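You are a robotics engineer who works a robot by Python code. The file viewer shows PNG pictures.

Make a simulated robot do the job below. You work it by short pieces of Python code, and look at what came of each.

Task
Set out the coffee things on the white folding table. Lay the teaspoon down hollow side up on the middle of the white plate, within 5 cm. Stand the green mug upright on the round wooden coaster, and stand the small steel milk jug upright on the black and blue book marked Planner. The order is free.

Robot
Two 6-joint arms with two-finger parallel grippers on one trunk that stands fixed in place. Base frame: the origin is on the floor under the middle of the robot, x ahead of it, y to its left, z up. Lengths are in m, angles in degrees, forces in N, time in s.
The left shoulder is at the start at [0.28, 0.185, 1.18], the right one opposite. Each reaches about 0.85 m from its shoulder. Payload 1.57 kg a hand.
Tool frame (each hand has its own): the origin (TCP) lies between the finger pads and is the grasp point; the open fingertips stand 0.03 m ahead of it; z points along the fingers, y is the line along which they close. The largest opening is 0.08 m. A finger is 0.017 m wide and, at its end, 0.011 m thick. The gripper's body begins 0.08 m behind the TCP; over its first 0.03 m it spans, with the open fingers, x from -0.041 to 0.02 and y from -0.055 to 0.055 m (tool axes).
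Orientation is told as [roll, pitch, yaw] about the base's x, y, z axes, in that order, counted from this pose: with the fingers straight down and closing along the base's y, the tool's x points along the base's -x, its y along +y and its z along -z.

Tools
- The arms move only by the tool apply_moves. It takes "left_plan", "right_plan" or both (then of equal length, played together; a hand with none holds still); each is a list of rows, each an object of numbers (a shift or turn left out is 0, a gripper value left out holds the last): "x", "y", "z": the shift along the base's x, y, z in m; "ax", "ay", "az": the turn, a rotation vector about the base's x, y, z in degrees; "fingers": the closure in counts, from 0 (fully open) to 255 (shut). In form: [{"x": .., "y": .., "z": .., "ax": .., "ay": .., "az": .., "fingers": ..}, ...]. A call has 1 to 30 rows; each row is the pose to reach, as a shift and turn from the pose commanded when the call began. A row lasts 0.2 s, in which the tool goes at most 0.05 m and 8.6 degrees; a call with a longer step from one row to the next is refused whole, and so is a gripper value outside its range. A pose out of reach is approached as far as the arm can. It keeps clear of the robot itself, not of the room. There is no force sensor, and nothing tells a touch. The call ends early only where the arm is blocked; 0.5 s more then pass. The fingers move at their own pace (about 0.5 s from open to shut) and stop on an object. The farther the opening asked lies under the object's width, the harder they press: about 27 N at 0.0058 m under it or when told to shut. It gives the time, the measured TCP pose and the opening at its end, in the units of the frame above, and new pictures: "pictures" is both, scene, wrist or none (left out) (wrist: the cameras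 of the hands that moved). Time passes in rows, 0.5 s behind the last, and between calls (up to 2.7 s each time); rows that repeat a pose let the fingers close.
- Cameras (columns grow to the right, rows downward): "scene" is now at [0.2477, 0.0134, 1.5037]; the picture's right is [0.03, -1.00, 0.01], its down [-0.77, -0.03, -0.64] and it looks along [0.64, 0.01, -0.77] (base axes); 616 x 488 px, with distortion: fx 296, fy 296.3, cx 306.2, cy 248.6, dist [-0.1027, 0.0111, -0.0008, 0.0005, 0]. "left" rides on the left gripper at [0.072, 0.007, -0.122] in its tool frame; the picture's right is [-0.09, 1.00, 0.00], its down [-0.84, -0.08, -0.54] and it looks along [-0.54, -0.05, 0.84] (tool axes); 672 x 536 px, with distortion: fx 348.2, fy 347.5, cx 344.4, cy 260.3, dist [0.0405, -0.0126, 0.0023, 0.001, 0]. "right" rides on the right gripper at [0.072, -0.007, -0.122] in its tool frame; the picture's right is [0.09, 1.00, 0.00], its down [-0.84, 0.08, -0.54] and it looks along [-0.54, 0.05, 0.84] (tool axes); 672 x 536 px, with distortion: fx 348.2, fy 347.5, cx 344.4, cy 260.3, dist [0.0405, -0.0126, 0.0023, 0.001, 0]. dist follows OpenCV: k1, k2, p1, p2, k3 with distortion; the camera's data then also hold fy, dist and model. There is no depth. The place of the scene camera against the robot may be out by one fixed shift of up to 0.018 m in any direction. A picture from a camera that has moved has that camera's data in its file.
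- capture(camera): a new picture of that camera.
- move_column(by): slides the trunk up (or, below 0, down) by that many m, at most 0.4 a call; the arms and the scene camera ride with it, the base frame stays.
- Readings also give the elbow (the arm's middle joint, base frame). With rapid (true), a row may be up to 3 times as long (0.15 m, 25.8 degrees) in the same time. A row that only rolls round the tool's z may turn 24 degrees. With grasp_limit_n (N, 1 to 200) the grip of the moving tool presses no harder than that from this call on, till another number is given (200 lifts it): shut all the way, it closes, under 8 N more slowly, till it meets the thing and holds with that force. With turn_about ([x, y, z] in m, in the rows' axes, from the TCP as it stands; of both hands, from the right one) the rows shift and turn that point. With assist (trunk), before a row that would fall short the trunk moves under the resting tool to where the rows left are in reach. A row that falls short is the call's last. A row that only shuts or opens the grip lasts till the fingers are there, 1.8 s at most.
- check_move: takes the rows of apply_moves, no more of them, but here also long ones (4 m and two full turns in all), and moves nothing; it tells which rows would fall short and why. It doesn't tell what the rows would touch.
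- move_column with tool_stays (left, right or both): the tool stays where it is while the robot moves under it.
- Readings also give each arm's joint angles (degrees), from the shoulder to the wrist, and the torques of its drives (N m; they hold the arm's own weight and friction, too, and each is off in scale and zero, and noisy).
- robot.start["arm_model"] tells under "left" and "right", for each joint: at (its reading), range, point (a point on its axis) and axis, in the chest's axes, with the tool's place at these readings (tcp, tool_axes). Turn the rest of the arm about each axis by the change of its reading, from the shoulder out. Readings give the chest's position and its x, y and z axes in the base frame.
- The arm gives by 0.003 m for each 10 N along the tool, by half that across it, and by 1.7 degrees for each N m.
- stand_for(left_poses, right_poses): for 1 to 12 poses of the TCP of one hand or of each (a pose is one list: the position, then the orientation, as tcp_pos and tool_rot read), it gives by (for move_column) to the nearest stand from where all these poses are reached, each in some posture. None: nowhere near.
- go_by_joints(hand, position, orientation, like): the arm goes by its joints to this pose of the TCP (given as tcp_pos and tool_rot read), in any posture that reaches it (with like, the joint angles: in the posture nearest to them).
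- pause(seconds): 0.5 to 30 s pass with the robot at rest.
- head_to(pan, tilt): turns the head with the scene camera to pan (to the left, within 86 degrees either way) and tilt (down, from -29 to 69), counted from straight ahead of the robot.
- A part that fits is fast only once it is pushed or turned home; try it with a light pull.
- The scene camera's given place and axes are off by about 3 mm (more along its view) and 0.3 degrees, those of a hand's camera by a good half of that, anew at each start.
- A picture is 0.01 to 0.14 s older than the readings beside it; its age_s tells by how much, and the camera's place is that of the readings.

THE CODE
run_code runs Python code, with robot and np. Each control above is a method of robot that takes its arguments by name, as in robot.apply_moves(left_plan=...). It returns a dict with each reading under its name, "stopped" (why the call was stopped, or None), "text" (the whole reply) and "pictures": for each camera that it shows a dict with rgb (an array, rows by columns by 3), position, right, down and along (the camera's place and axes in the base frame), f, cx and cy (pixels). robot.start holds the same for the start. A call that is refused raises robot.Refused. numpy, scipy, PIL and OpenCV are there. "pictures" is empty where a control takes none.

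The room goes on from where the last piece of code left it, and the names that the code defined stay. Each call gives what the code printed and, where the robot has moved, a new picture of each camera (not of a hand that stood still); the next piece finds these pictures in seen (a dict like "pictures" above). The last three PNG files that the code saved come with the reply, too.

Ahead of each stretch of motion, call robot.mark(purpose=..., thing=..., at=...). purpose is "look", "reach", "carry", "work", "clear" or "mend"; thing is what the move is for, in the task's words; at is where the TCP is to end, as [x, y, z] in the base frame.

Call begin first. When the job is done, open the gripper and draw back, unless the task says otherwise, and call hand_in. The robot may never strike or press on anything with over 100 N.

Request:
begin()

```text
The code runs in /workdir/runs/start0.
time: 0.0
left_tcp_pos: [0.5806, 0.1853, 1.0544]
left_tool_rot: [-0.1, 0.0, 0.0]
left_grip_width: 0.0799
left_joint angles: [-1.6, 11.6, 0.0, 132.5, -0.6, 35.9, 2.1]
left_joint torques: [-0.68, -6.96, -0.26, -4.5, -0.05, -0.08, -0.04]
left_elbow: [0.3849, 0.1846, 1.4951]
right_tcp_pos: [0.5327, -0.3289, 1.0941]
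right_tool_rot: [-0.1, -0.1, 0.0]
right_grip_width: 0.0799
right_joint angles: [31.0, 5.9, 0.0, 130.7, 0.4, 43.6, -31.3]
right_joint torques: [0.09, -7.15, -0.3, -4.32, -0.04, 0.04, 0.05]
right_elbow: [0.338, -0.22, 1.5037]
trunk travel left (down, up): [-0.775, 0.215]
chest position: [0.2794, 0.0085, 1.1809]
chest axes: [[1.0, 0.0004, 0.0002], [-0.0004, 1.0, -0.007], [-0.0002, 0.007, 1.0]]
head pan, tilt: [1.8, 50.5]
at 0 s; pictures: scene, right, left
```

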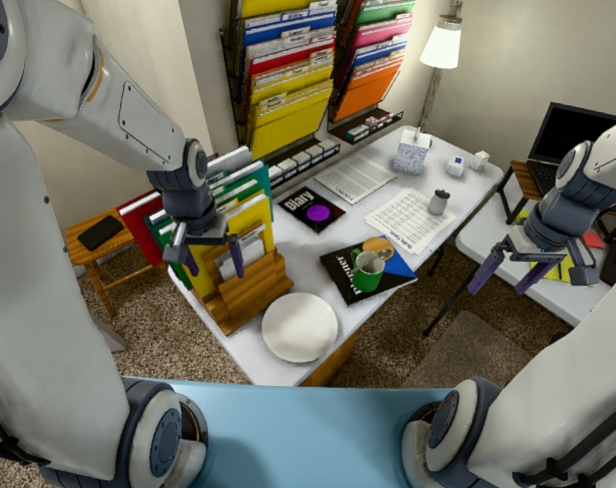

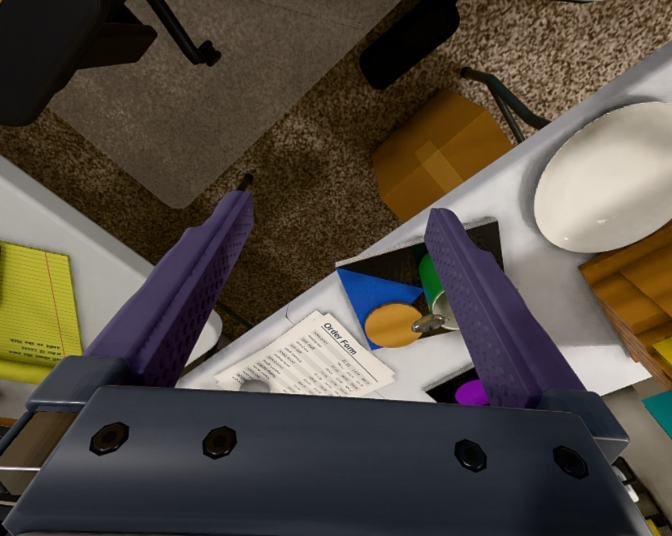

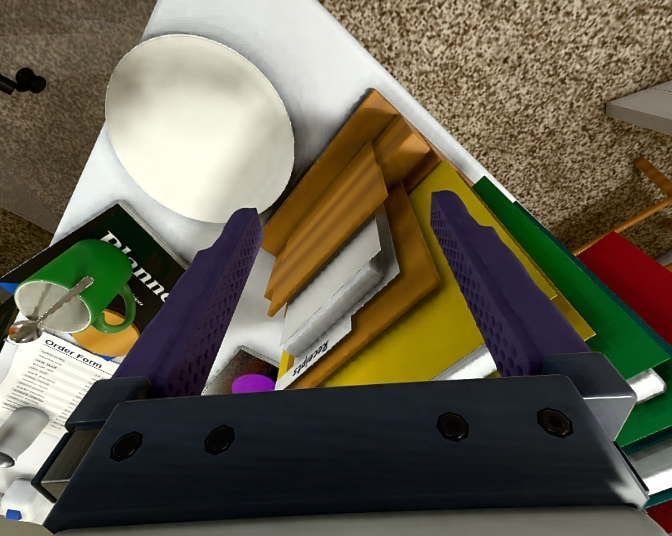

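```python
import cv2, os
from PIL import Image
print(robot.start.keys())
P=robot.start['pictures']
for k,v in P.items():
    print(k,{a:(b if a!='rgb' else b.shape) for a,b in v.items()})
print(robot.start['arm_model'])
def crop(pic,x0,y0,x1,y1,s,name):
    im=Image.fromarray(np.asarray(pic['rgb']).astype(np.uint8)).crop((x0,y0,x1,y1)).resize(((x1-x0)*s,(y1-y0)*s),Image.BICUBIC)
    im.save(name)
crop(P['scene'],250,160,490,380,5,'a.png')
crop(P['left'],0,180,200,480,4,'b.png')
crop(P['right'],200,200,520,420,4,'c.png')
```

```text
dict_keys(['stopped', 'text', 'time', 'left_tcp_pos', 'left_tool_rot', 'left_grip_width', 'left_joint angles', 'left_joint torques', 'left_elbow', 'right_tcp_pos', 'right_tool_rot', 'right_grip_width', 'right_joint angles', 'right_joint torques', 'right_elbow', 'trunk travel left (down, up)', 'chest position', 'chest axes', 'head pan, tilt', 'pictures', 'arm_model'])
scene {'position': array([0.2477, 0.0134, 1.5037]), 'right': array([ 0.0319, -0.9995,  0.007 ]), 'down': array([-0.7707, -0.0291, -0.6366]), 'along': array([ 0.6364,  0.015 , -0.7712]), 'f': 296.0, 'cx': 306.2, 'cy': 248.6, 'fy': 296.3, 'dist': array([-0.1027,  0.0111, -0.0008,  0.0005,  0.    ]), 'model': 'radial', 'age_s': 0.033, 'rgb': (488, 616, 3)}
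right {'position': array([ 0.4612, -0.334 ,  1.2153]), 'right': array([-0.0923,  0.9957, -0.0018]), 'down': array([0.837 , 0.0785, 0.5415]), 'along': array([ 0.5393,  0.0485, -0.8407]), 'f': 348.2, 'cx': 344.4, 'cy': 260.3, 'fy': 347.5, 'dist': array([ 0.0405, -0.0126,  0.0023,  0.001 ,  0.    ]), 'model': 'radial', 'age_s': 0.047, 'rgb': (536, 672, 3)}
left {'position': array([0.5087, 0.1922, 1.1774]), 'right': array([9.150e-02, 9.958e-01, 5.000e-04]), 'down': array([ 0.8359, -0.077 ,  0.5435]), 'along': array([ 0.5412, -0.0494, -0.8395]), 'f': 348.2, 'cx': 344.4, 'cy': 260.3, 'fy': 347.5, 'dist': array([ 0.0405, -0.0126,  0.0023,  0.001 ,  0.    ]), 'model': 'radial', 'age_s': 0.026, 'rgb': (536, 672, 3)}
{'left': {'at': [-1.57, 11.59, 0.0, 132.48, -0.57, 35.9, 2.06], 'range': [[-112.0, 112.0], [-18.0, 155.0], [0.0, 0.0], [2.0, 147.0], [-164.0, 164.0], [-115.0, 115.0], [-172.0, 172.0]], 'point': [[0.0002, 0.1775, -0.0999], [0.0002, 0.1768, 0.0001], [0.02, 0.1756, 0.0967], [0.1011, 0.1718, 0.3148], [0.1845, 0.1699, 0.2601], [0.3006, 0.1678, 0.0996], [0.3007, 0.1687, 0.0296]], 'axis': [[0.0002, -0.007, 1.0], [0.0274, 0.9996, 0.007], [0.0, 0.0, 0.0], [0.0274, 0.9996, 0.007], [-0.5863, 0.0104, 0.81], [0.0354, 0.9993, 0.0128], [-0.0004, -0.0128, 0.9999]], 'slides': [False, False, False, False, False, False, False], 'tcp': [0.3007, 0.1707, -0.1254], 'tool_axes': [[-1.0, -0.0004, -0.0004], [-0.0005, 0.9999, 0.0128], [0.0004, 0.0128, -0.9999]]}, 'right': {'at': [31.0, 5.88, 0.0, 130.69, 0.42, 43.59, -31.32], 'range': [[-112.0, 112.0], [-18.0, 155.0], [0.0, 0.0], [2.0, 147.0], [-164.0, 164.0], [-115.0, 115.0], [-172.0, 172.0]], 'point': [[0.0002, -0.1925, -0.1024], [0.0002, -0.1932, -0.0025], [0.0089, -0.1991, 0.0956], [0.0594, -0.231, 0.3205], [0.1364, -0.277, 0.2769], [0.2532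, -0.3461, 0.1325], [0.2532, -0.3452, 0.0625]], 'axis': [[-0.0002, 0.007, -1.0], [0.515, 0.8572, 0.0059], [0.0, 0.0, 0.0], [0.515, 0.8572, 0.0059], [0.5892, -0.3489, -0.7288], [0.5196, 0.8544, 0.011], [0.0001, 0.0128, -0.9999]], 'slides': [False, False, False, False, False, False, False], 'tcp': [0.2532, -0.3432, -0.0925], 'tool_axes': [[-1.0, -0.0002, -0.0001], [-0.0002, 0.9999, 0.0128], [0.0001, 0.0128, -0.9999]]}}
at 0 s; pictures: a.png, b.png, c.png
```

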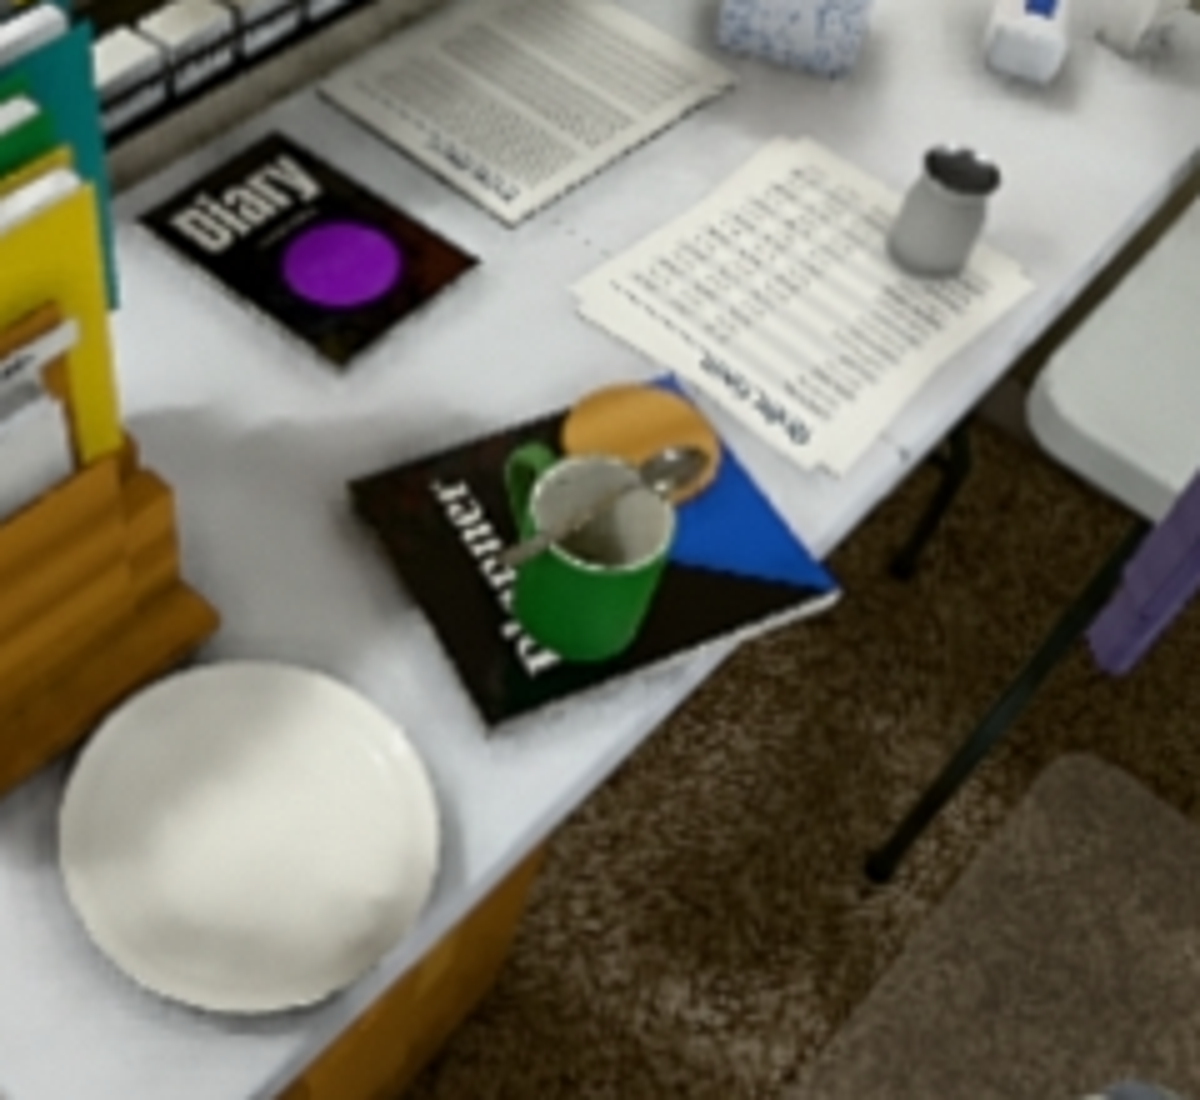

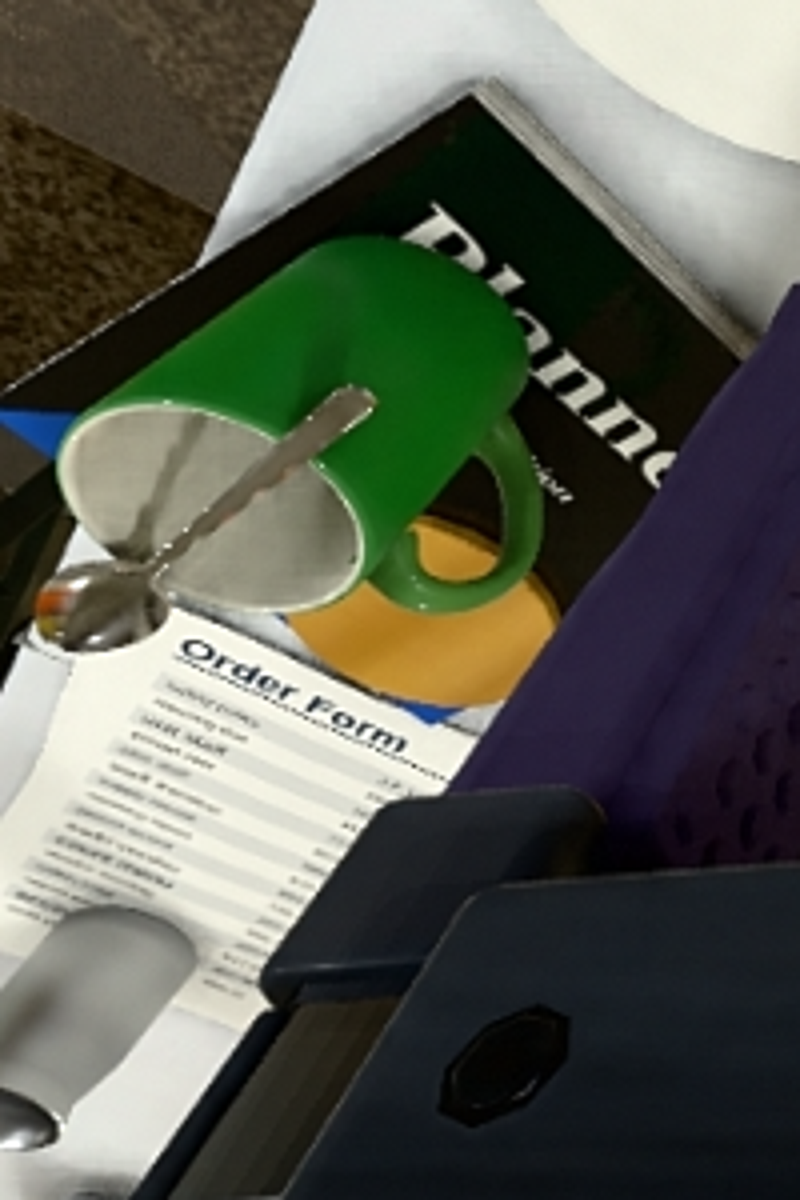

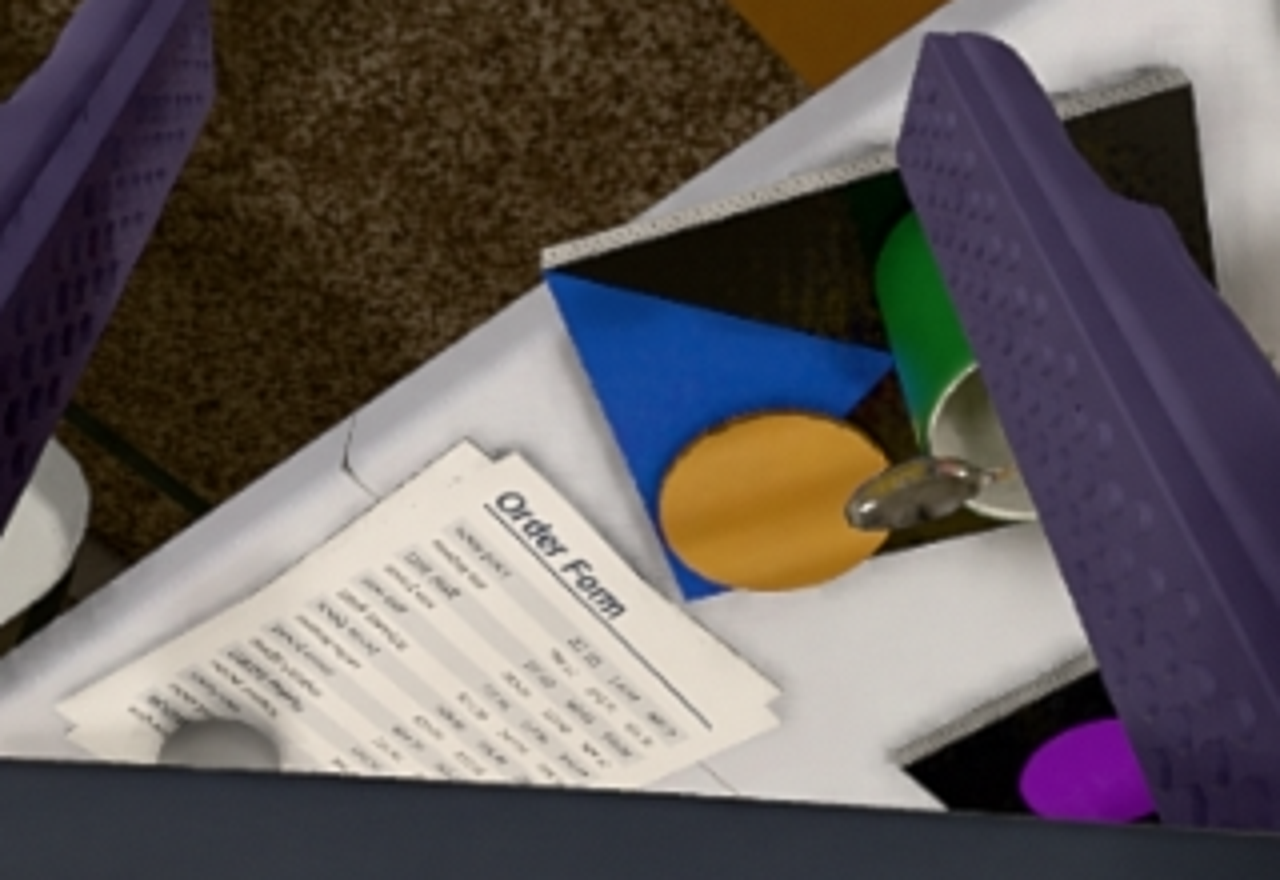

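```python
from scipy.spatial.transform import Rotation as Rot
from scipy.optimize import least_squares
np.set_printoptions(precision=4,suppress=True)
def KD(p):
    return np.array([[p['f'],0,p['cx']],[0,p.get('fy',p['f']),p['cy']],[0,0,1.]]),np.array(p['dist'],float)
def RM(p):
    R=np.array([p['right'],p['down'],p['along']],float)
    u,s,vt=np.linalg.svd(R); return u@vt
def ray(p,uv):
    K,D=KD(p)
    n=cv2.undistortPointsIter(np.array([[uv]],float),K,D,None,None,(3,50,1e-9))[0,0]
    d=RM(p).T@np.array([n[0],n[1],1.]); return np.array(p['position'],float),d/np.linalg.norm(d)
def proj(p,X):
    K,D=KD(p); X=np.atleast_2d(np.array(X,float))
    c=(X-p['position'])@RM(p).T
    return cv2.projectPoints(c,np.zeros(3),np.zeros(3),K,D)[0][:,0]
def onz(p,uv,z):
    o,d=ray(p,uv); return o+d*(z-o[2])/d[2]
def tri(*obs):
    A=np.zeros((3,3));b=np.zeros(3)
    rs=[ray(p,uv) for p,uv in obs]
    for o,d in rs:
        M=np.eye(3)-np.outer(d,d);A+=M;b+=M@o
    X=np.linalg.solve(A,b)
    return X,[round(float(np.linalg.norm(np.cross(X-o,d))),4) for o,d in rs]
S0,L0,R0=P['scene'],P['left'],P['right']
def cs(x,y): return (250+x/5-.5,160+y/5-.5)
def cl(x,y): return (x/4-.5,180+y/4-.5)
def cr(x,y): return (200+x/4-.5,200+y/4-.5)
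print('book near corner',tri((S0,cs(490,724)),(L0,cl(474,94)),(R0,cr(1191,84))))
print('book right corner',tri((S0,cs(838,590)),(R0,cr(546,270))))
print('book far corner',tri((S0,cs(670,372)),(R0,cr(686,601)),(L0,cl(437,726))))
print('coaster',tri((S0,cs(640,442)),(R0,cr(778,500))))
print('spoon bowl tip',tri((S0,cs(708,455)),(R0,cr(848,515)),(L0,cl(45,640))))
print('spoon handle end',tri((S0,cs(505,560)),(L0,cl(366,397))))
print('paper corner',tri((S0,cs(838,474)),(R0,cr(466,437))))
print('paper corner',tri((S0,cs(572,290)),(R0,cr(779,722))))
print('diary corner',tri((S0,cs(342,368)),(R0,cr(900,765))))
print('mug rim centre',tri((S0,cs(602,513)),(L0,cl(212,508))))
crop(P['scene'],410,175,470,235,14,'a.png')
crop(P['scene'],335,230,405,300,14,'b.png')
crop(P['left'],0,230,150,360,7,'c.png')
```

```text
book near corner (array([ 0.6584, -0.0992,  0.771 ]), [0.0056, 0.0037, 0.0025])
book right corner (array([ 0.7681, -0.3197,  0.7528]), [0.0031, 0.0031])
book far corner (array([ 0.9324, -0.239 ,  0.7698]), [0.0072, 0.0041, 0.0035])
coaster (array([ 0.8785, -0.208 ,  0.7573]), [0.0023, 0.0023])
spoon bowl tip (array([ 0.7707, -0.2147,  0.8792]), [0.007, 0.0041, 0.0035])
spoon handle end (array([ 0.6988, -0.0927,  0.8735]), [0.0033, 0.0033])
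paper corner (array([ 0.8745, -0.3473,  0.7348]), [0.0025, 0.0025])
paper corner (array([ 1.0327, -0.1796,  0.748 ]), [0.0046, 0.0046])
diary corner (array([ 1.1236, -0.0454,  0.6339]), [0.064, 0.064])
mug rim centre (array([ 0.7269, -0.1454,  0.8793]), [0.0031, 0.0031])
at 0 s; pictures: a.png, b.png, c.png
```

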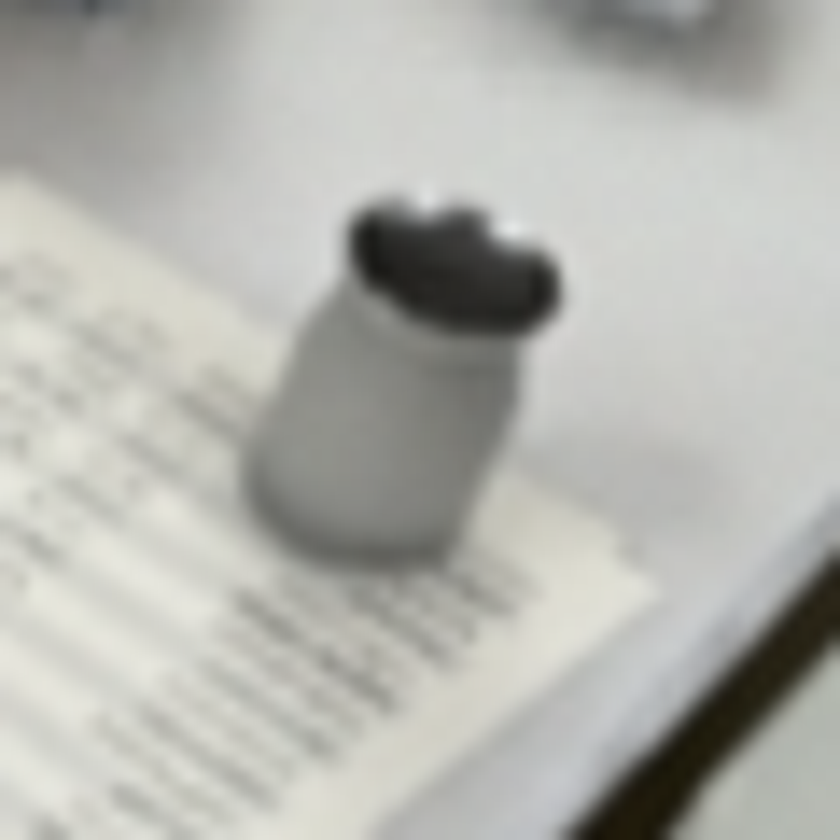

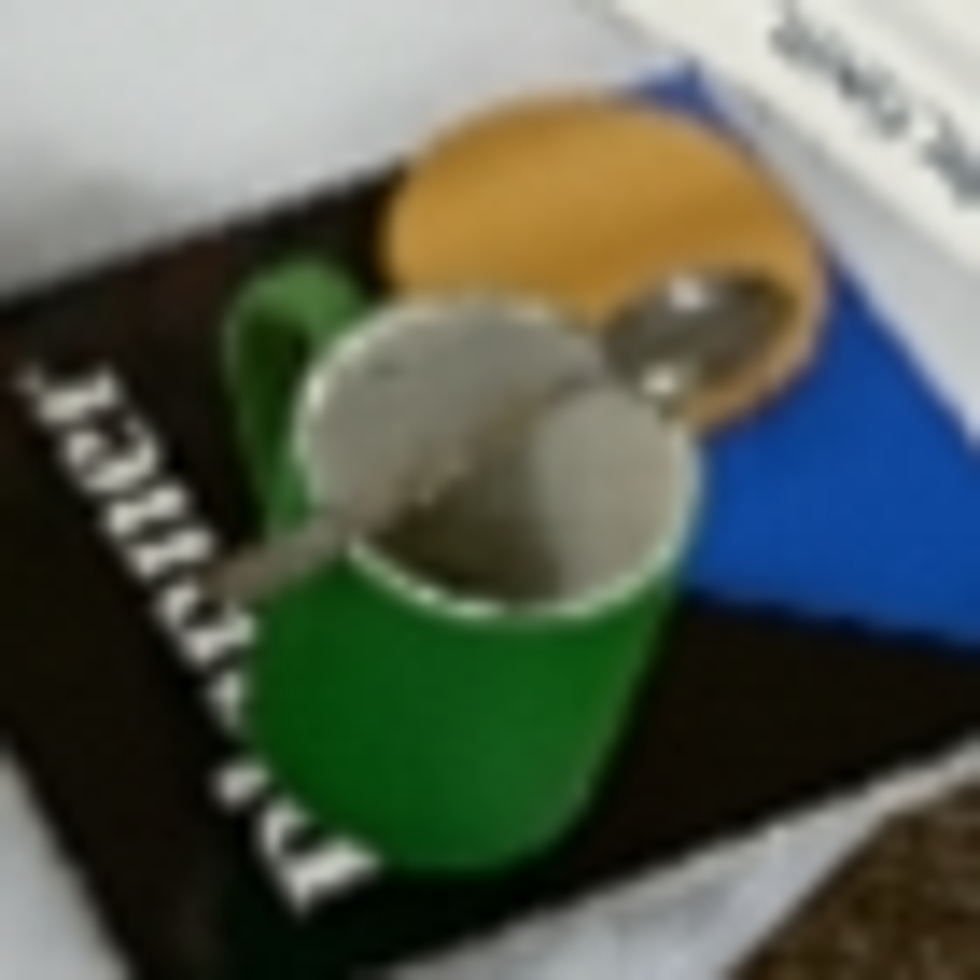

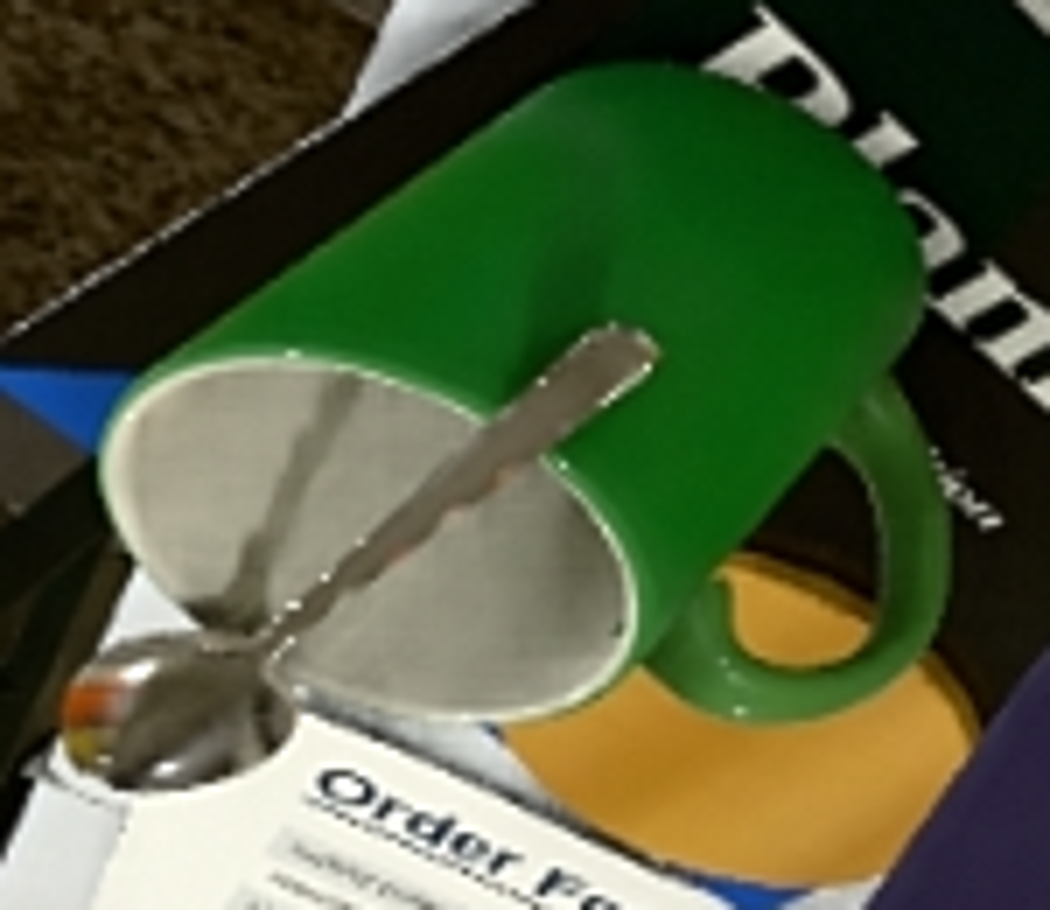

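```python
def crop(pic,x0,y0,x1,y1,s,name,pts=None,gam=1.0,grid=None):
    a=np.asarray(pic['rgb']).astype(np.float32)
    a=(255*(a/255)**gam).astype(np.uint8)
    im=np.array(Image.fromarray(a).crop((x0,y0,x1,y1)).resize(((x1-x0)*s,(y1-y0)*s),Image.BICUBIC))
    if pts is not None:
        for u,v in pts:
            if abs(u)<1e4 and abs(v)<1e4:
                cv2.circle(im,(int(round((u-x0+.5)*s-.5)),int(round((v-y0+.5)*s-.5))),2,(255,0,0),-1)
    Image.fromarray(im).save(name)
crop(R0,320,180,520,420,5,'a.png',gam=.7)
crop(S0,310,225,430,315,10,'b.png',gam=.7)
crop(R0,500,80,672,290,5,'c.png',gam=1)
```

```text
at 0 s; pictures: a.png, b.png, c.png
```

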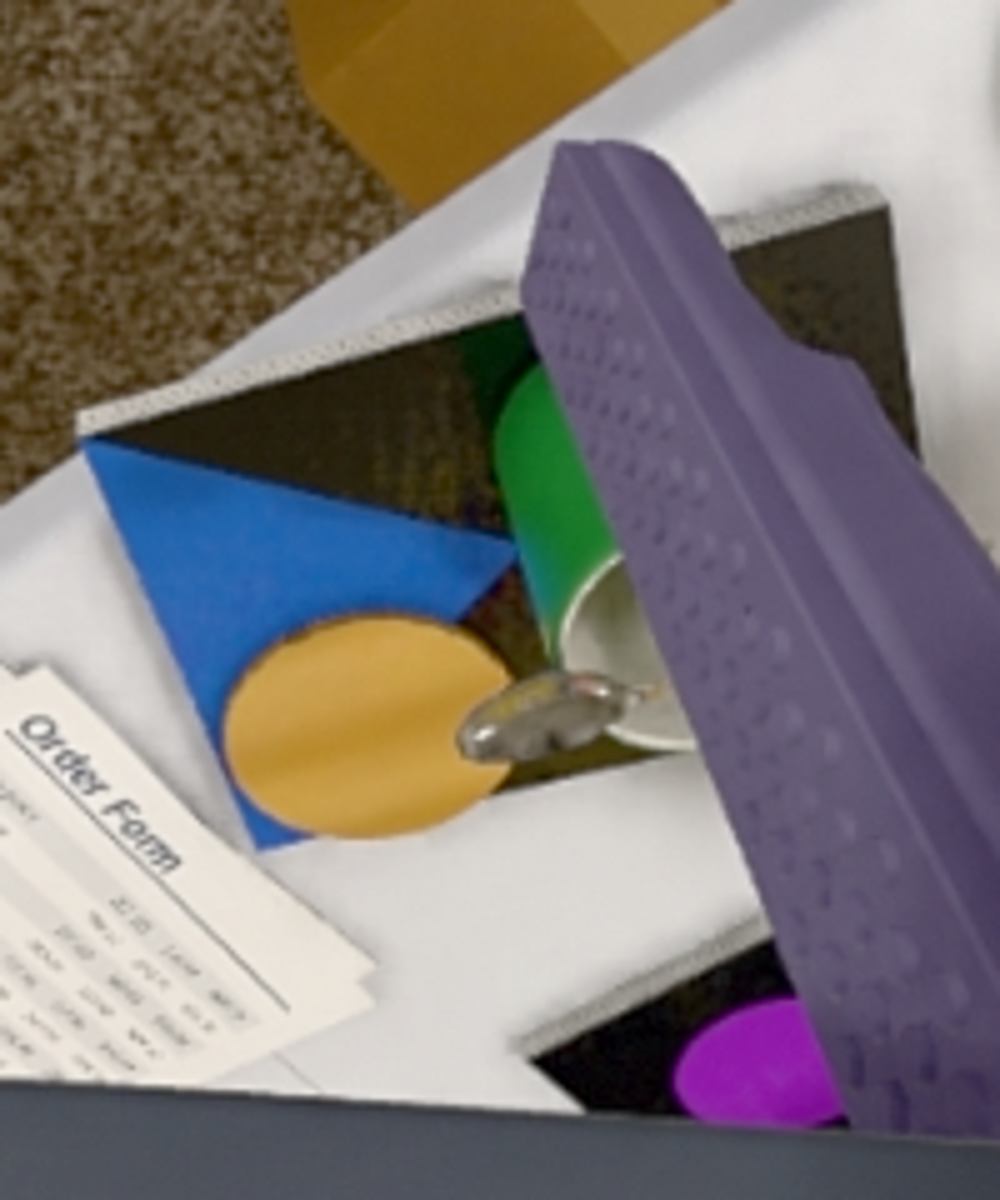

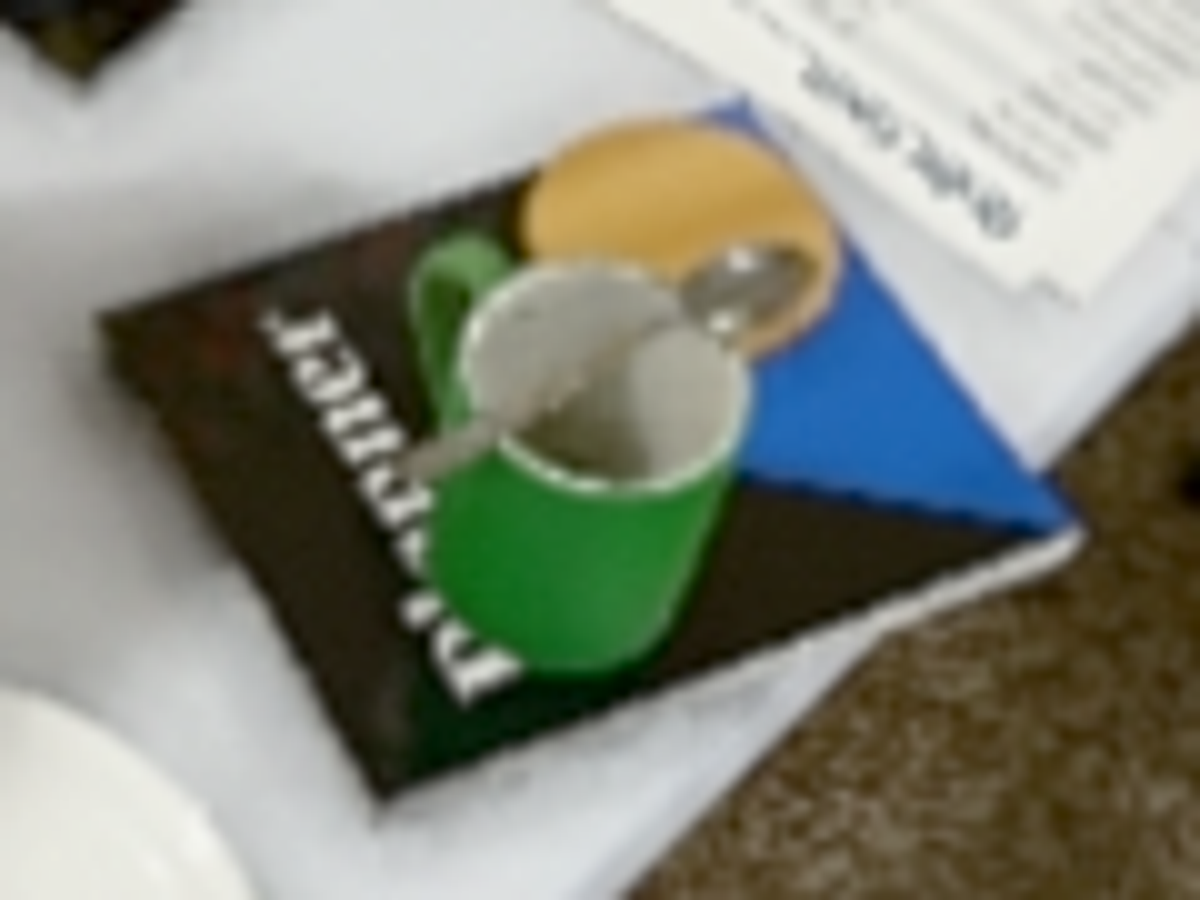

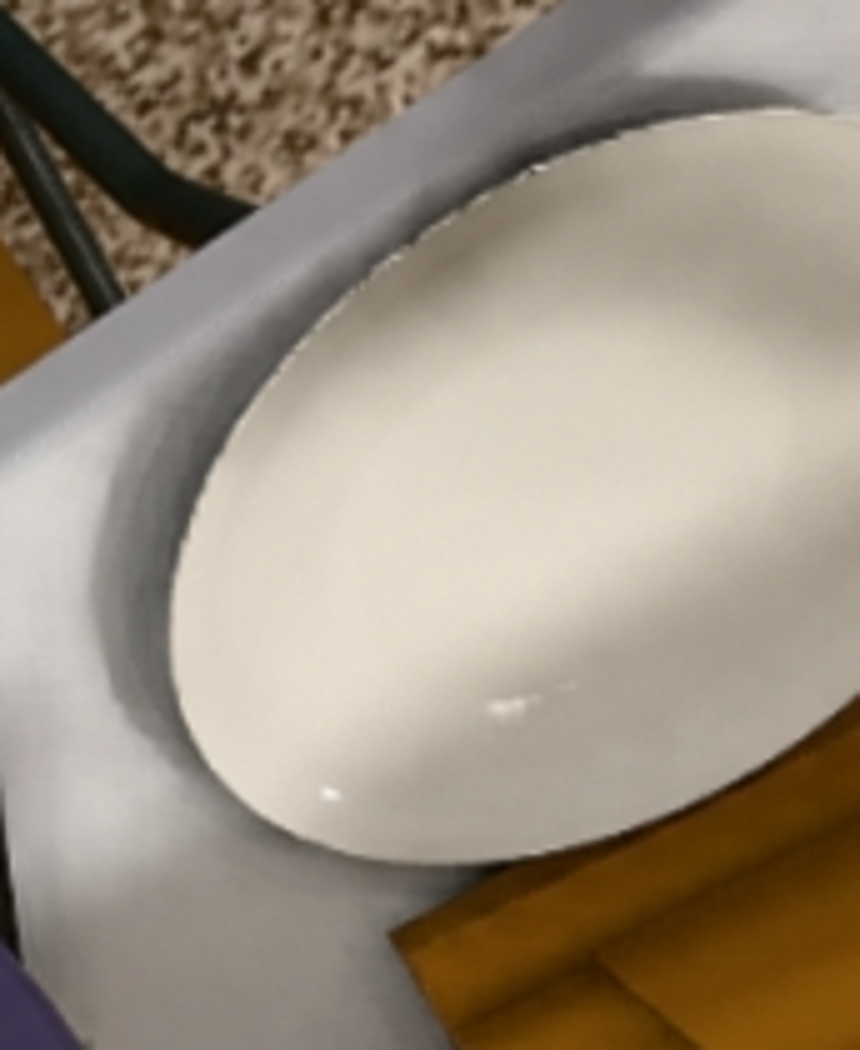

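```python
def C(x0,y0,s): return lambda x,y:(x0+(x+.5)/s-.5,y0+(y+.5)/s-.5)
ra=C(320,180,5); sb=C(310,225,10); rc=C(500,80,5); lc=C(0,230,7); s14=C(335,230,14)
pts={
 'bnear':{'S':sb(383,800),'L':cl(474,94),'R':ra(888,205)},
 'bright':{'S':sb(1080,528),'R':ra(80,438)},
 'bfar':{'S':sb(738,92),'R':ra(257,851),'L':cl(437,726)},
 'pap1':{'S':sb(1078,305),'R':cr(466,437)},
 'pap2':{'S':cs(572,290),'R':cr(778,724)},
 'pap3':{'S':cs(578,313),'R':cr(781,691)},
 'wood':{'S':cs(220,622),'R':rc(388,935)},
 'hend':{'S':s14(210,590),'L':lc(640,335)},
 'P':{'S':sb(468,706),'L':cl(434,203)},
}
circ={
 'mug':({'L':[lc(*p) for p in [(105,460),(130,405),(200,365),(290,356),(400,385),(470,415),(565,470),(610,530),(635,610),(610,675),(540,712),(450,717),(350,700),(130,540)]],
        'S':[s14(*p) for p in [(305,430),(320,385),(370,325),(470,295),(560,320),(680,430),(697,490),(670,560),(600,605),(520,617),(430,600),(360,555)]],
        'R':[ra(*p) for p in [(618,555),(585,585),(565,625),(562,660),(620,730),(660,745),(690,747)]]},[.727,-.145,.879,.04]),
 'coaster':({'R':[ra(*p) for p in [(224,740),(240,690),(290,640),(370,615),(440,623),(490,655),(490,795),(440,828),(370,838),(300,830),(245,795)]],
        'S':[sb(*p) for p in [(524,220),(545,170),(600,128),(660,116),(730,130),(800,185),(838,260),(820,315)]],
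        'L':[lc(*p) for p in [(500,728),(560,800),(650,855),(750,882),(850,888),(965,740),(800,590),(730,565)]]},[.87,-.2,.77,.05]),
 'plate':({'R':[rc(*p) for p in [(170,620),(190,500),(260,385),(390,258),(540,168),(680,122),(790,112),(200,760),(300,835),(430,864),(600,842),(750,778),(850,705)]],
        'S':[cs(*p) for p in [(60,830),(90,740),(170,676),(260,660),(350,685),(420,755),(440,840),(415,925),(340,992),(250,1012),(160,990),(85,920)]],
        'L':[(105,105),(120,62),(150,39),(185,34),(230,45),(275,85),(294,145),(285,190),(225,222),(180,215),(135,185),(110,140)]},[.6,.03,.77,.1]),
}
def adj(p,d):
    q=dict(p); R=Rot.from_rotvec(d[3:6]).as_matrix()
    q['position']=np.array(p['position'])+d[:3]
    for k in('right','down','along'): q[k]=R@np.array(p[k])
    return q
cams0={'S':S0,'L':L0,'R':R0}
def circres(p,c,uvs):
    t=np.linspace(0,2*np.pi,361)
    pr=proj(p,np.c_[c[0]+c[3]*np.cos(t),c[1]+c[3]*np.sin(t),np.full_like(t,c[2])])
    out=[]
    for uv in uvs:
        i=np.argmin(((pr[:-1]-uv)**2).sum(1)); e=pr[i+1]-pr[i-1 if i else -2]; e/=np.linalg.norm(e)
        d=uv-pr[i]; out.append(d[0]*e[1]-d[1]*e[0])
    return out
def unpack(x):
    cams={k:adj(cams0[k],x[6*i:6*i+6]) for i,k in enumerate('SLR')}
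    X=x[18:18+3*len(pts)].reshape(-1,3); Cc=x[18+3*len(pts):].reshape(-1,4)
    return cams,X,Cc
def res(x):
    cams,X,Cc=unpack(x); r=[]
    r+=list(x[:3]/.010)+list(x[3:6]/np.radians(.3))
    for i in(1,2): r+=list(x[6*i:6*i+3]/.002)+list(x[6*i+3:6*i+6]/np.radians(.2))
    for (n,o),Xi in zip(pts.items(),X):
        for k,uv in o.items(): r+=list((proj(cams[k],Xi)[0]-uv)/.6)
    for (n,(o,_)),c in zip(circ.items(),Cc):
        for k,uvs in o.items(): r+=list(np.array(circres(cams[k],c,np.array(uvs)))/.8)
    r+=[(X[0,2]-X[1,2])/.001,(X[0,2]-X[2,2])/.001,(X[3,2]-X[4,2])/.001,(X[3,2]-X[5,2])/.001,(X[0,2]-X[8,2])/.001]
    return np.array(r)
x0=np.r_[np.zeros(18),np.concatenate([tri(*[(cams0[k],uv) for k,uv in o.items()])[0] for o in pts.values()]),np.concatenate([c[1] for c in circ.values()])]
sol=least_squares(res,x0,loss='soft_l1',x_scale=.01)
cams,X,Cc=unpack(sol.x)
print(sol.x[:18].reshape(3,6)); print(np.std(sol.fun))
for n,Xi in zip(pts,X): print(n,Xi)
for n,c in zip(circ,Cc): print(n,c)
print(np.round(sol.fun,1))
```

```text
[[ 0.0052 -0.0053  0.0024 -0.0032 -0.0013 -0.0035]
 [-0.0005  0.0002  0.      0.0002  0.0001 -0.0005]
 [ 0.0003 -0.     -0.0001 -0.0013  0.0005  0.0011]]
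0.6432896320890436
bnear [ 0.659  -0.1028  0.7721]
bright [ 0.759  -0.3213  0.7723]
bfar [ 0.9329 -0.2424  0.7717]
pap1 [ 0.854  -0.3467  0.7622]
pap2 [ 1.0223 -0.185   0.7623]
pap3 [ 0.9987 -0.1874  0.7623]
wood [0.7315 0.052  0.758 ]
hend [ 0.7045 -0.0998  0.8672]
P [ 0.694  -0.1317  0.7722]
mug [ 0.7388 -0.158   0.87    0.038 ]
coaster [ 0.8646 -0.2129  0.7797  0.0504]
plate [0.5951 0.0278 0.7788 0.1007]
[ 0.5 -0.5  0.2 -0.6 -0.2 -0.7 -0.3  0.1  0.   0.1  0.  -0.1  0.2 -0.
 -0.1 -0.4  0.1  0.3 -0.9  1.1 -0.1  0.3 -0.2 -0.1 -0.9  0.  -0.3 -0.1
  0.4  0.9  0.5  0.2 -0.2  0.5  0.7  0.1  0.3  0.2 -0.2 -0.5 -0.1 -0.3
 -0.1 -0.3 -0.  -0.2  0.   1.  -0.   0.4 -0.1  1.1  0.   0.3  0.5 -0.8
  0.2 -0.4 -0.1  0.2 -0.  -0.4  0.7  0.7 -0.8  0.   0.2 -0.1 -0.1  0.2
 -0.2  0.3  0.1  0.4 -0.1 -0.5  0.3  0.5 -0.2 -0.4 -0.2 -0.2 -0.4 -0.2
 -0.  -0.2  0.1  0.1  0.4 -0.4 -0.4 -0.1  0.5 -0.4 -0.9 -0.7  0.5 -0.2
 -0.6  0.4 -0.3 -0.6 -0.5  0.2 -0.  -0.3 -0.1  1.   0.3 -0.   0.6  0.2
 -0.1  0.2 -0.4  1.   0.4 -0.1  0.7 -1.7 -1.1 -0.2  0.3  0.6  0.9 -0.1
  1.8  1.2  0.  -0.9 -0.5 -0.1 -0.2 -0.1  0.2  0.1  0.2  0.2 -0.3 -0.5
 -0.3  0.   0.3 -0.2  0.9  0.5  0.4 -2.7 -2.7  1.1 -0.3  2.3 -0.3 -3.
 -1.  -0.2  0.5 -0.1 -0.  -0.1]
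at 0 s; pictures: none, as the robot has not moved
```

```python
dS=sol.x[:6].copy(); dL=sol.x[6:12].copy(); dR=sol.x[12:18].copy()
S,L,R=cams['S'],cams['L'],cams['R']
sj=C(410,175,14)
for n,uv in [('jug base front',sj(370,568)),('jug base left',sj(243,480)),('jug base right',sj(455,540))]:
    print(n,onz(S,uv,.762))
print('jug base L', onz(L,cl(120,905),.762), onz(L,cl(195,950),.762), 'R',onz(R,cr(220,718),.762),onz(R,cr(160,750),.762),onz(R,cr(280,755),.762))
for uv in [(168,275),(253,384),(297,386),(400,283),(503,175),(405,126)]:
    print(uv,onz(S,uv,.76))
print('bowl tip',tri((S,s14(790,300)),(R,ra(458,742)),(L,lc(65,765))))
print('neck',tri((S,s14(600,370)),(R,ra(625,695)),(L,lc(268,645))))
print('hend',tri((S,s14(210,590)),(L,lc(640,335))))
print('mug handle top',tri((S,s14(285,270)),(L,lc(800,715))))
crop(L0,0,390,80,490,10,'a.png')
crop(S0,330,90,616,330,4,'b.png')
crop(S0,100,130,350,400,4,'c.png')
```

```text
jug base front [ 1.047  -0.4581  0.762 ]
jug base left [ 1.0795 -0.4313  0.762 ]
jug base right [ 1.0591 -0.4849  0.762 ]
jug base L [ 1.0436 -0.4501  0.762 ] [ 1.0809 -0.4349  0.762 ] R [ 1.0451 -0.4582  0.762 ] [ 1.0719 -0.4889  0.762 ] [ 1.0706 -0.4295  0.762 ]
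(168, 275) [0.7481 0.4432 0.76  ]
(253, 384) [0.4413 0.1345 0.76  ]
(297, 386) [0.441  0.0281 0.76  ]
(400, 283) [ 0.7455 -0.2696  0.76  ]
(503, 175) [ 1.3275 -0.8473  0.76  ]
(405, 126) [ 1.7209 -0.4751  0.76  ]
bowl tip (array([ 0.7702, -0.2185,  0.8813]), [0.0013, 0.0011, 0.0008])
neck (array([ 0.7533, -0.1784,  0.8773]), [0.0009, 0.0009, 0.0017])
hend (array([ 0.7051, -0.0998,  0.8677]), [0.001, 0.001])
mug handle top (array([ 0.7947, -0.1226,  0.8557]), [0.0005, 0.0005])
at 0 s; pictures: a.png, b.png, c.png
```

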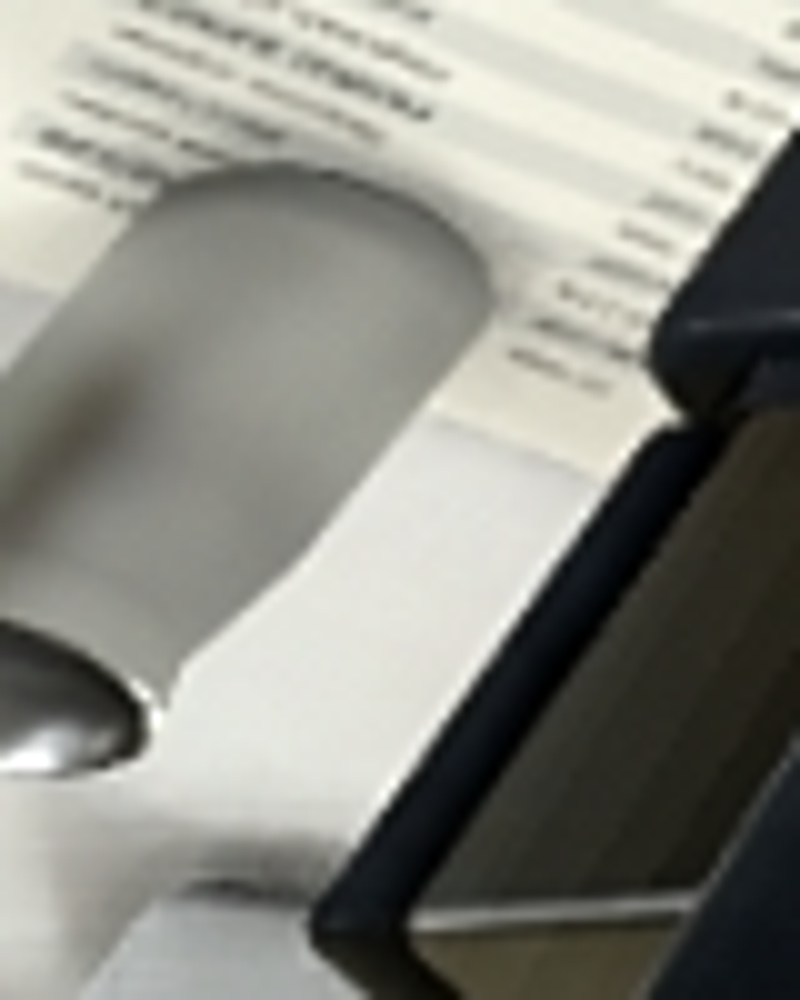

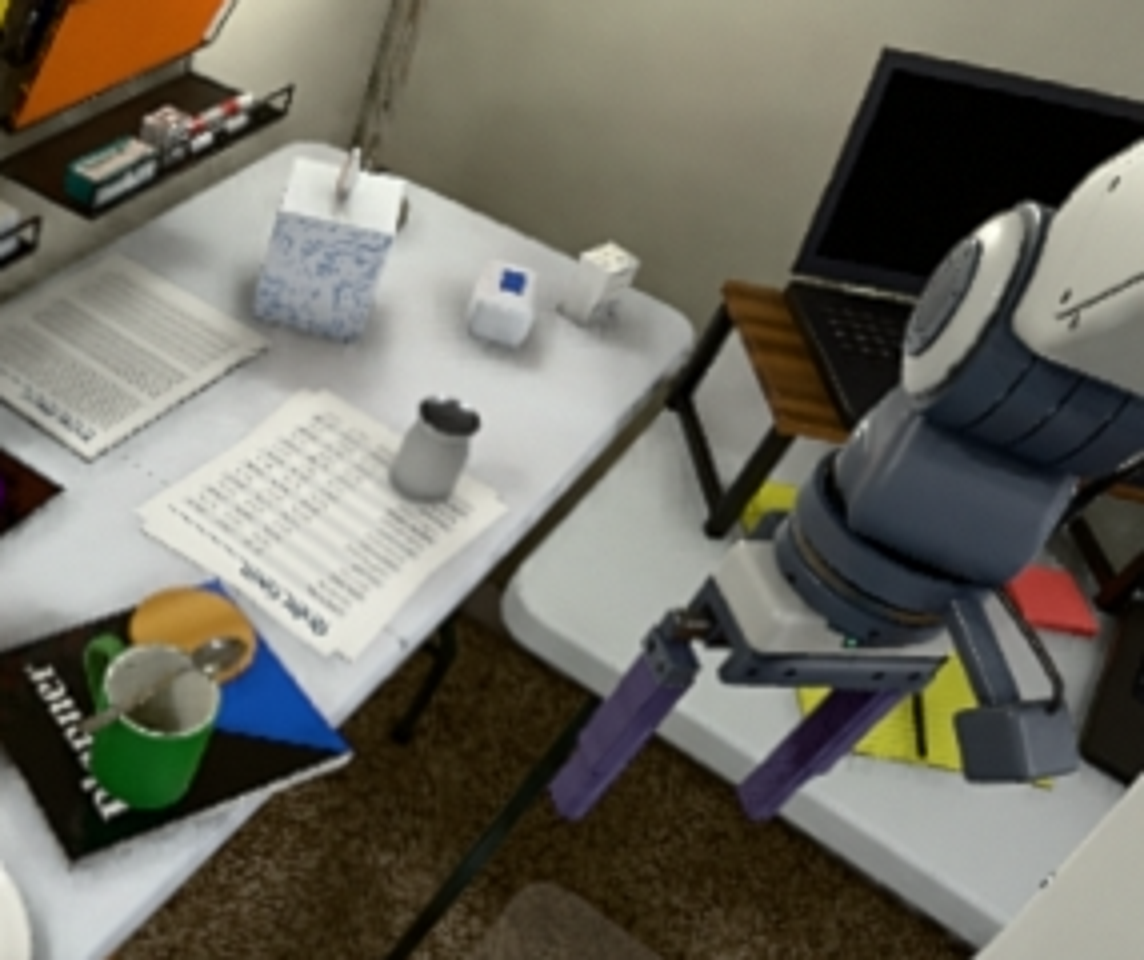

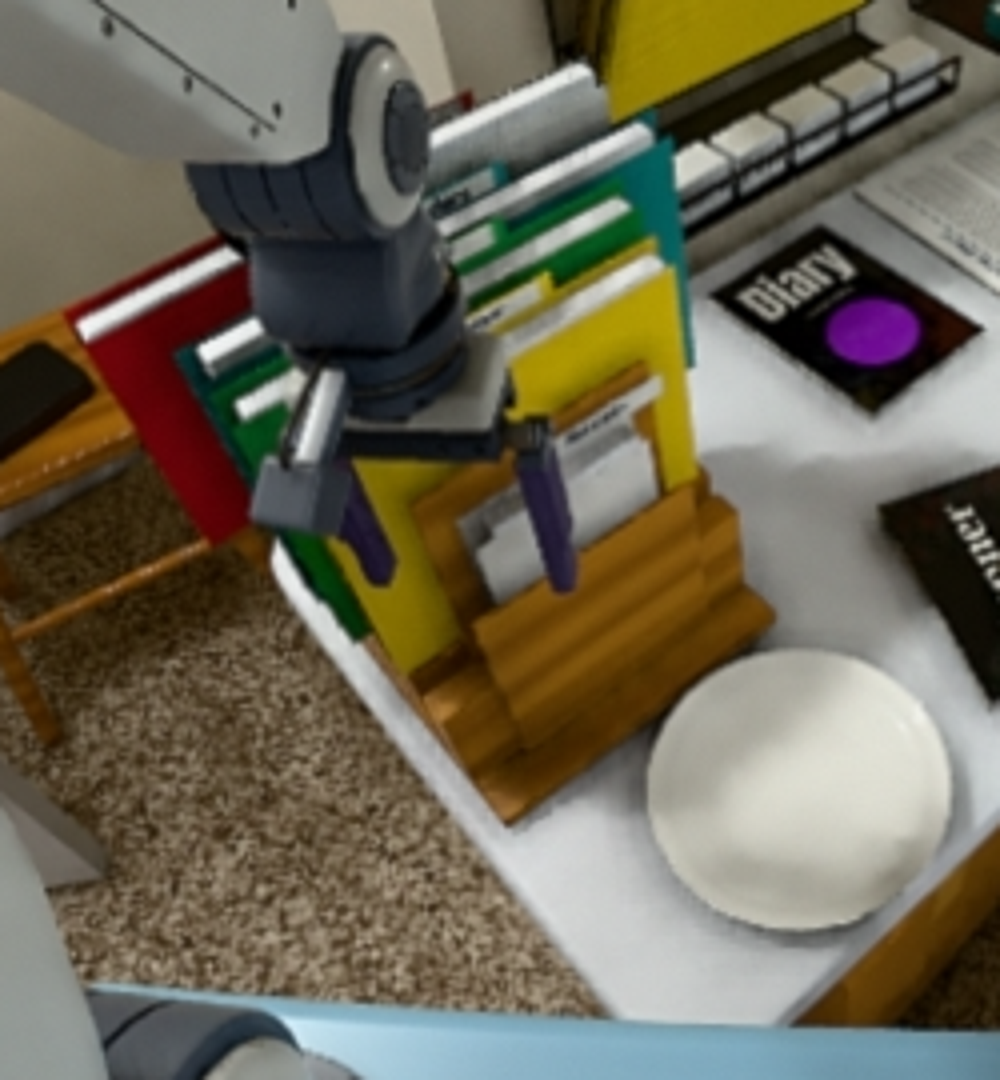

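```python
AM=robot.start['arm_model']
R00=np.diag([-1.,1,-1])
def rpy2R(r): return Rot.from_euler('xyz',r,degrees=True).as_matrix()@R00
def R2rpy(R): return Rot.from_matrix(R@R00).as_euler('xyz',degrees=True)
CH0=np.array(robot.start['chest position']); CA=np.array(robot.start['chest axes']).T
def fk(hand,q,ch=CH0,allpts=False):
    m=AM[hand]; T=np.eye(4); P_=[]
    for i in range(7):
        a=np.array(m['axis'][i]); p=np.array(m['point'][i])
        P_.append(ch+CA@(T[:3,:3]@p+T[:3,3]))
        if np.linalg.norm(a)<.5: continue
        Ri=Rot.from_rotvec(a/np.linalg.norm(a)*np.radians(q[i]-m['at'][i])).as_matrix()
        Ti=np.eye(4);Ti[:3,:3]=Ri;Ti[:3,3]=p-Ri@p; T=T@Ti
    pos=ch+CA@(T[:3,:3]@np.array(m['tcp'])+T[:3,3]); Rr=CA@T[:3,:3]@np.array(m['tool_axes']).T
    u,s,vt=np.linalg.svd(Rr);Rr=u@vt
    return (pos,Rr,np.array(P_)) if allpts else (pos,Rr)
IDX=[0,1,3,4,5,6]
def ik(hand,pos,Rr,q0,ch=CH0):
    rg=np.array(AM[hand]['range'])[IDX]
    def f(x):
        q=np.zeros(7);q[IDX]=x;p,R_=fk(hand,q,ch)
        return np.r_[(p-pos)*1000,np.degrees(Rot.from_matrix(R_@Rr.T).as_rotvec())*3]
    s=least_squares(f,np.clip(np.array(q0)[IDX],rg[:,0]+1e-3,rg[:,1]-1e-3),bounds=(rg[:,0],rg[:,1]))
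    q=np.zeros(7);q[IDX]=s.x
    return q,np.linalg.norm(s.fun[:3]),np.linalg.norm(s.fun[3:])/3
print(fk('right',robot.start['right_joint angles']))
for e in [2,5,10,15,20,25,30]:
    p,R_,Pj=fk('right',[19,80,0,e,0,0,0],allpts=True)
    print(e,np.linalg.norm(Pj[5]-Pj[1]),np.linalg.norm(p-Pj[1]),R_[:,2])
# jug overlay
def jugpts(c,prof):
    t=np.linspace(0,2*np.pi,40)
    return np.concatenate([np.c_[c[0]+r*np.cos(t),c[1]+r*np.sin(t),np.full_like(t,.762+h)] for h,r in prof])
J=jugpts([1.075,-.461],[(0,.029),(.055,.029),(.08,.025)])
crop(S0,410,175,470,235,14,'a.png',pts=proj(S,J))
crop(L0,0,390,80,490,10,'b.png',pts=proj(L,J))
crop(R0,225,365,285,405,14,'c.png',pts=proj(R,J))
def sideR(yaw,down,roll=180):
    return Rot.from_euler('z',yaw,degrees=True).as_matrix()@Rot.from_euler('y',-90+down,degrees=True).as_matrix()@R00@Rot.from_euler('z',roll,degrees=True).as_matrix()
for down in [5,10,15,20,25,30,40]:
  for back in [0,.012]:
    Rr=sideR(-19,down); pos=np.array([1.075,-.461,.805])-back*Rr[:,2]
    try:
        r=robot.stand_for(right_poses=[list(pos)+list(R2rpy(Rr))]); print(down,back,r['text'])
    except robot.Refused as e: print(down,back,'ref',e)
```

```text
(array([ 0.5326, -0.3352,  1.0907]), array([[-1.    , -0.0005, -0.0004],
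       [-0.0005,  1.    ,  0.006 ],
       [ 0.0004,  0.006 , -1.    ]]))
2 0.6211381566963472 0.8461291301829008 [ 0.9365 -0.3219  0.1392]
5 0.6225034788996994 0.8473454283772638 [ 0.9421 -0.3239  0.0872]
10 0.6238340150503311 0.8481448988167982 [ 0.9457 -0.3251  0.    ]
15 0.6239812807429915 0.8474085347985466 [ 0.9421 -0.3239 -0.0871]
20 0.622944994269809 0.8451379458268758 [ 0.9313 -0.3202 -0.1736]
25 0.6207271500515016 0.8413380921793733 [ 0.9135 -0.314  -0.2588]
30 0.6173320152672017 0.8360172880645864 [ 0.8887 -0.3055 -0.342 ]
5 0 by: None
5 0.012 by: None
10 0 by: None
10 0.012 by: None
15 0 by: None
15 0.012 by: None
20 0 by: None
20 0.012 by: None
25 0 by: None
25 0.012 by: None
30 0 by: None
30 0.012 by: None
40 0 by: None
40 0.012 by: None
at 0 s; pictures: scene, a.png, b.png, c.png
```

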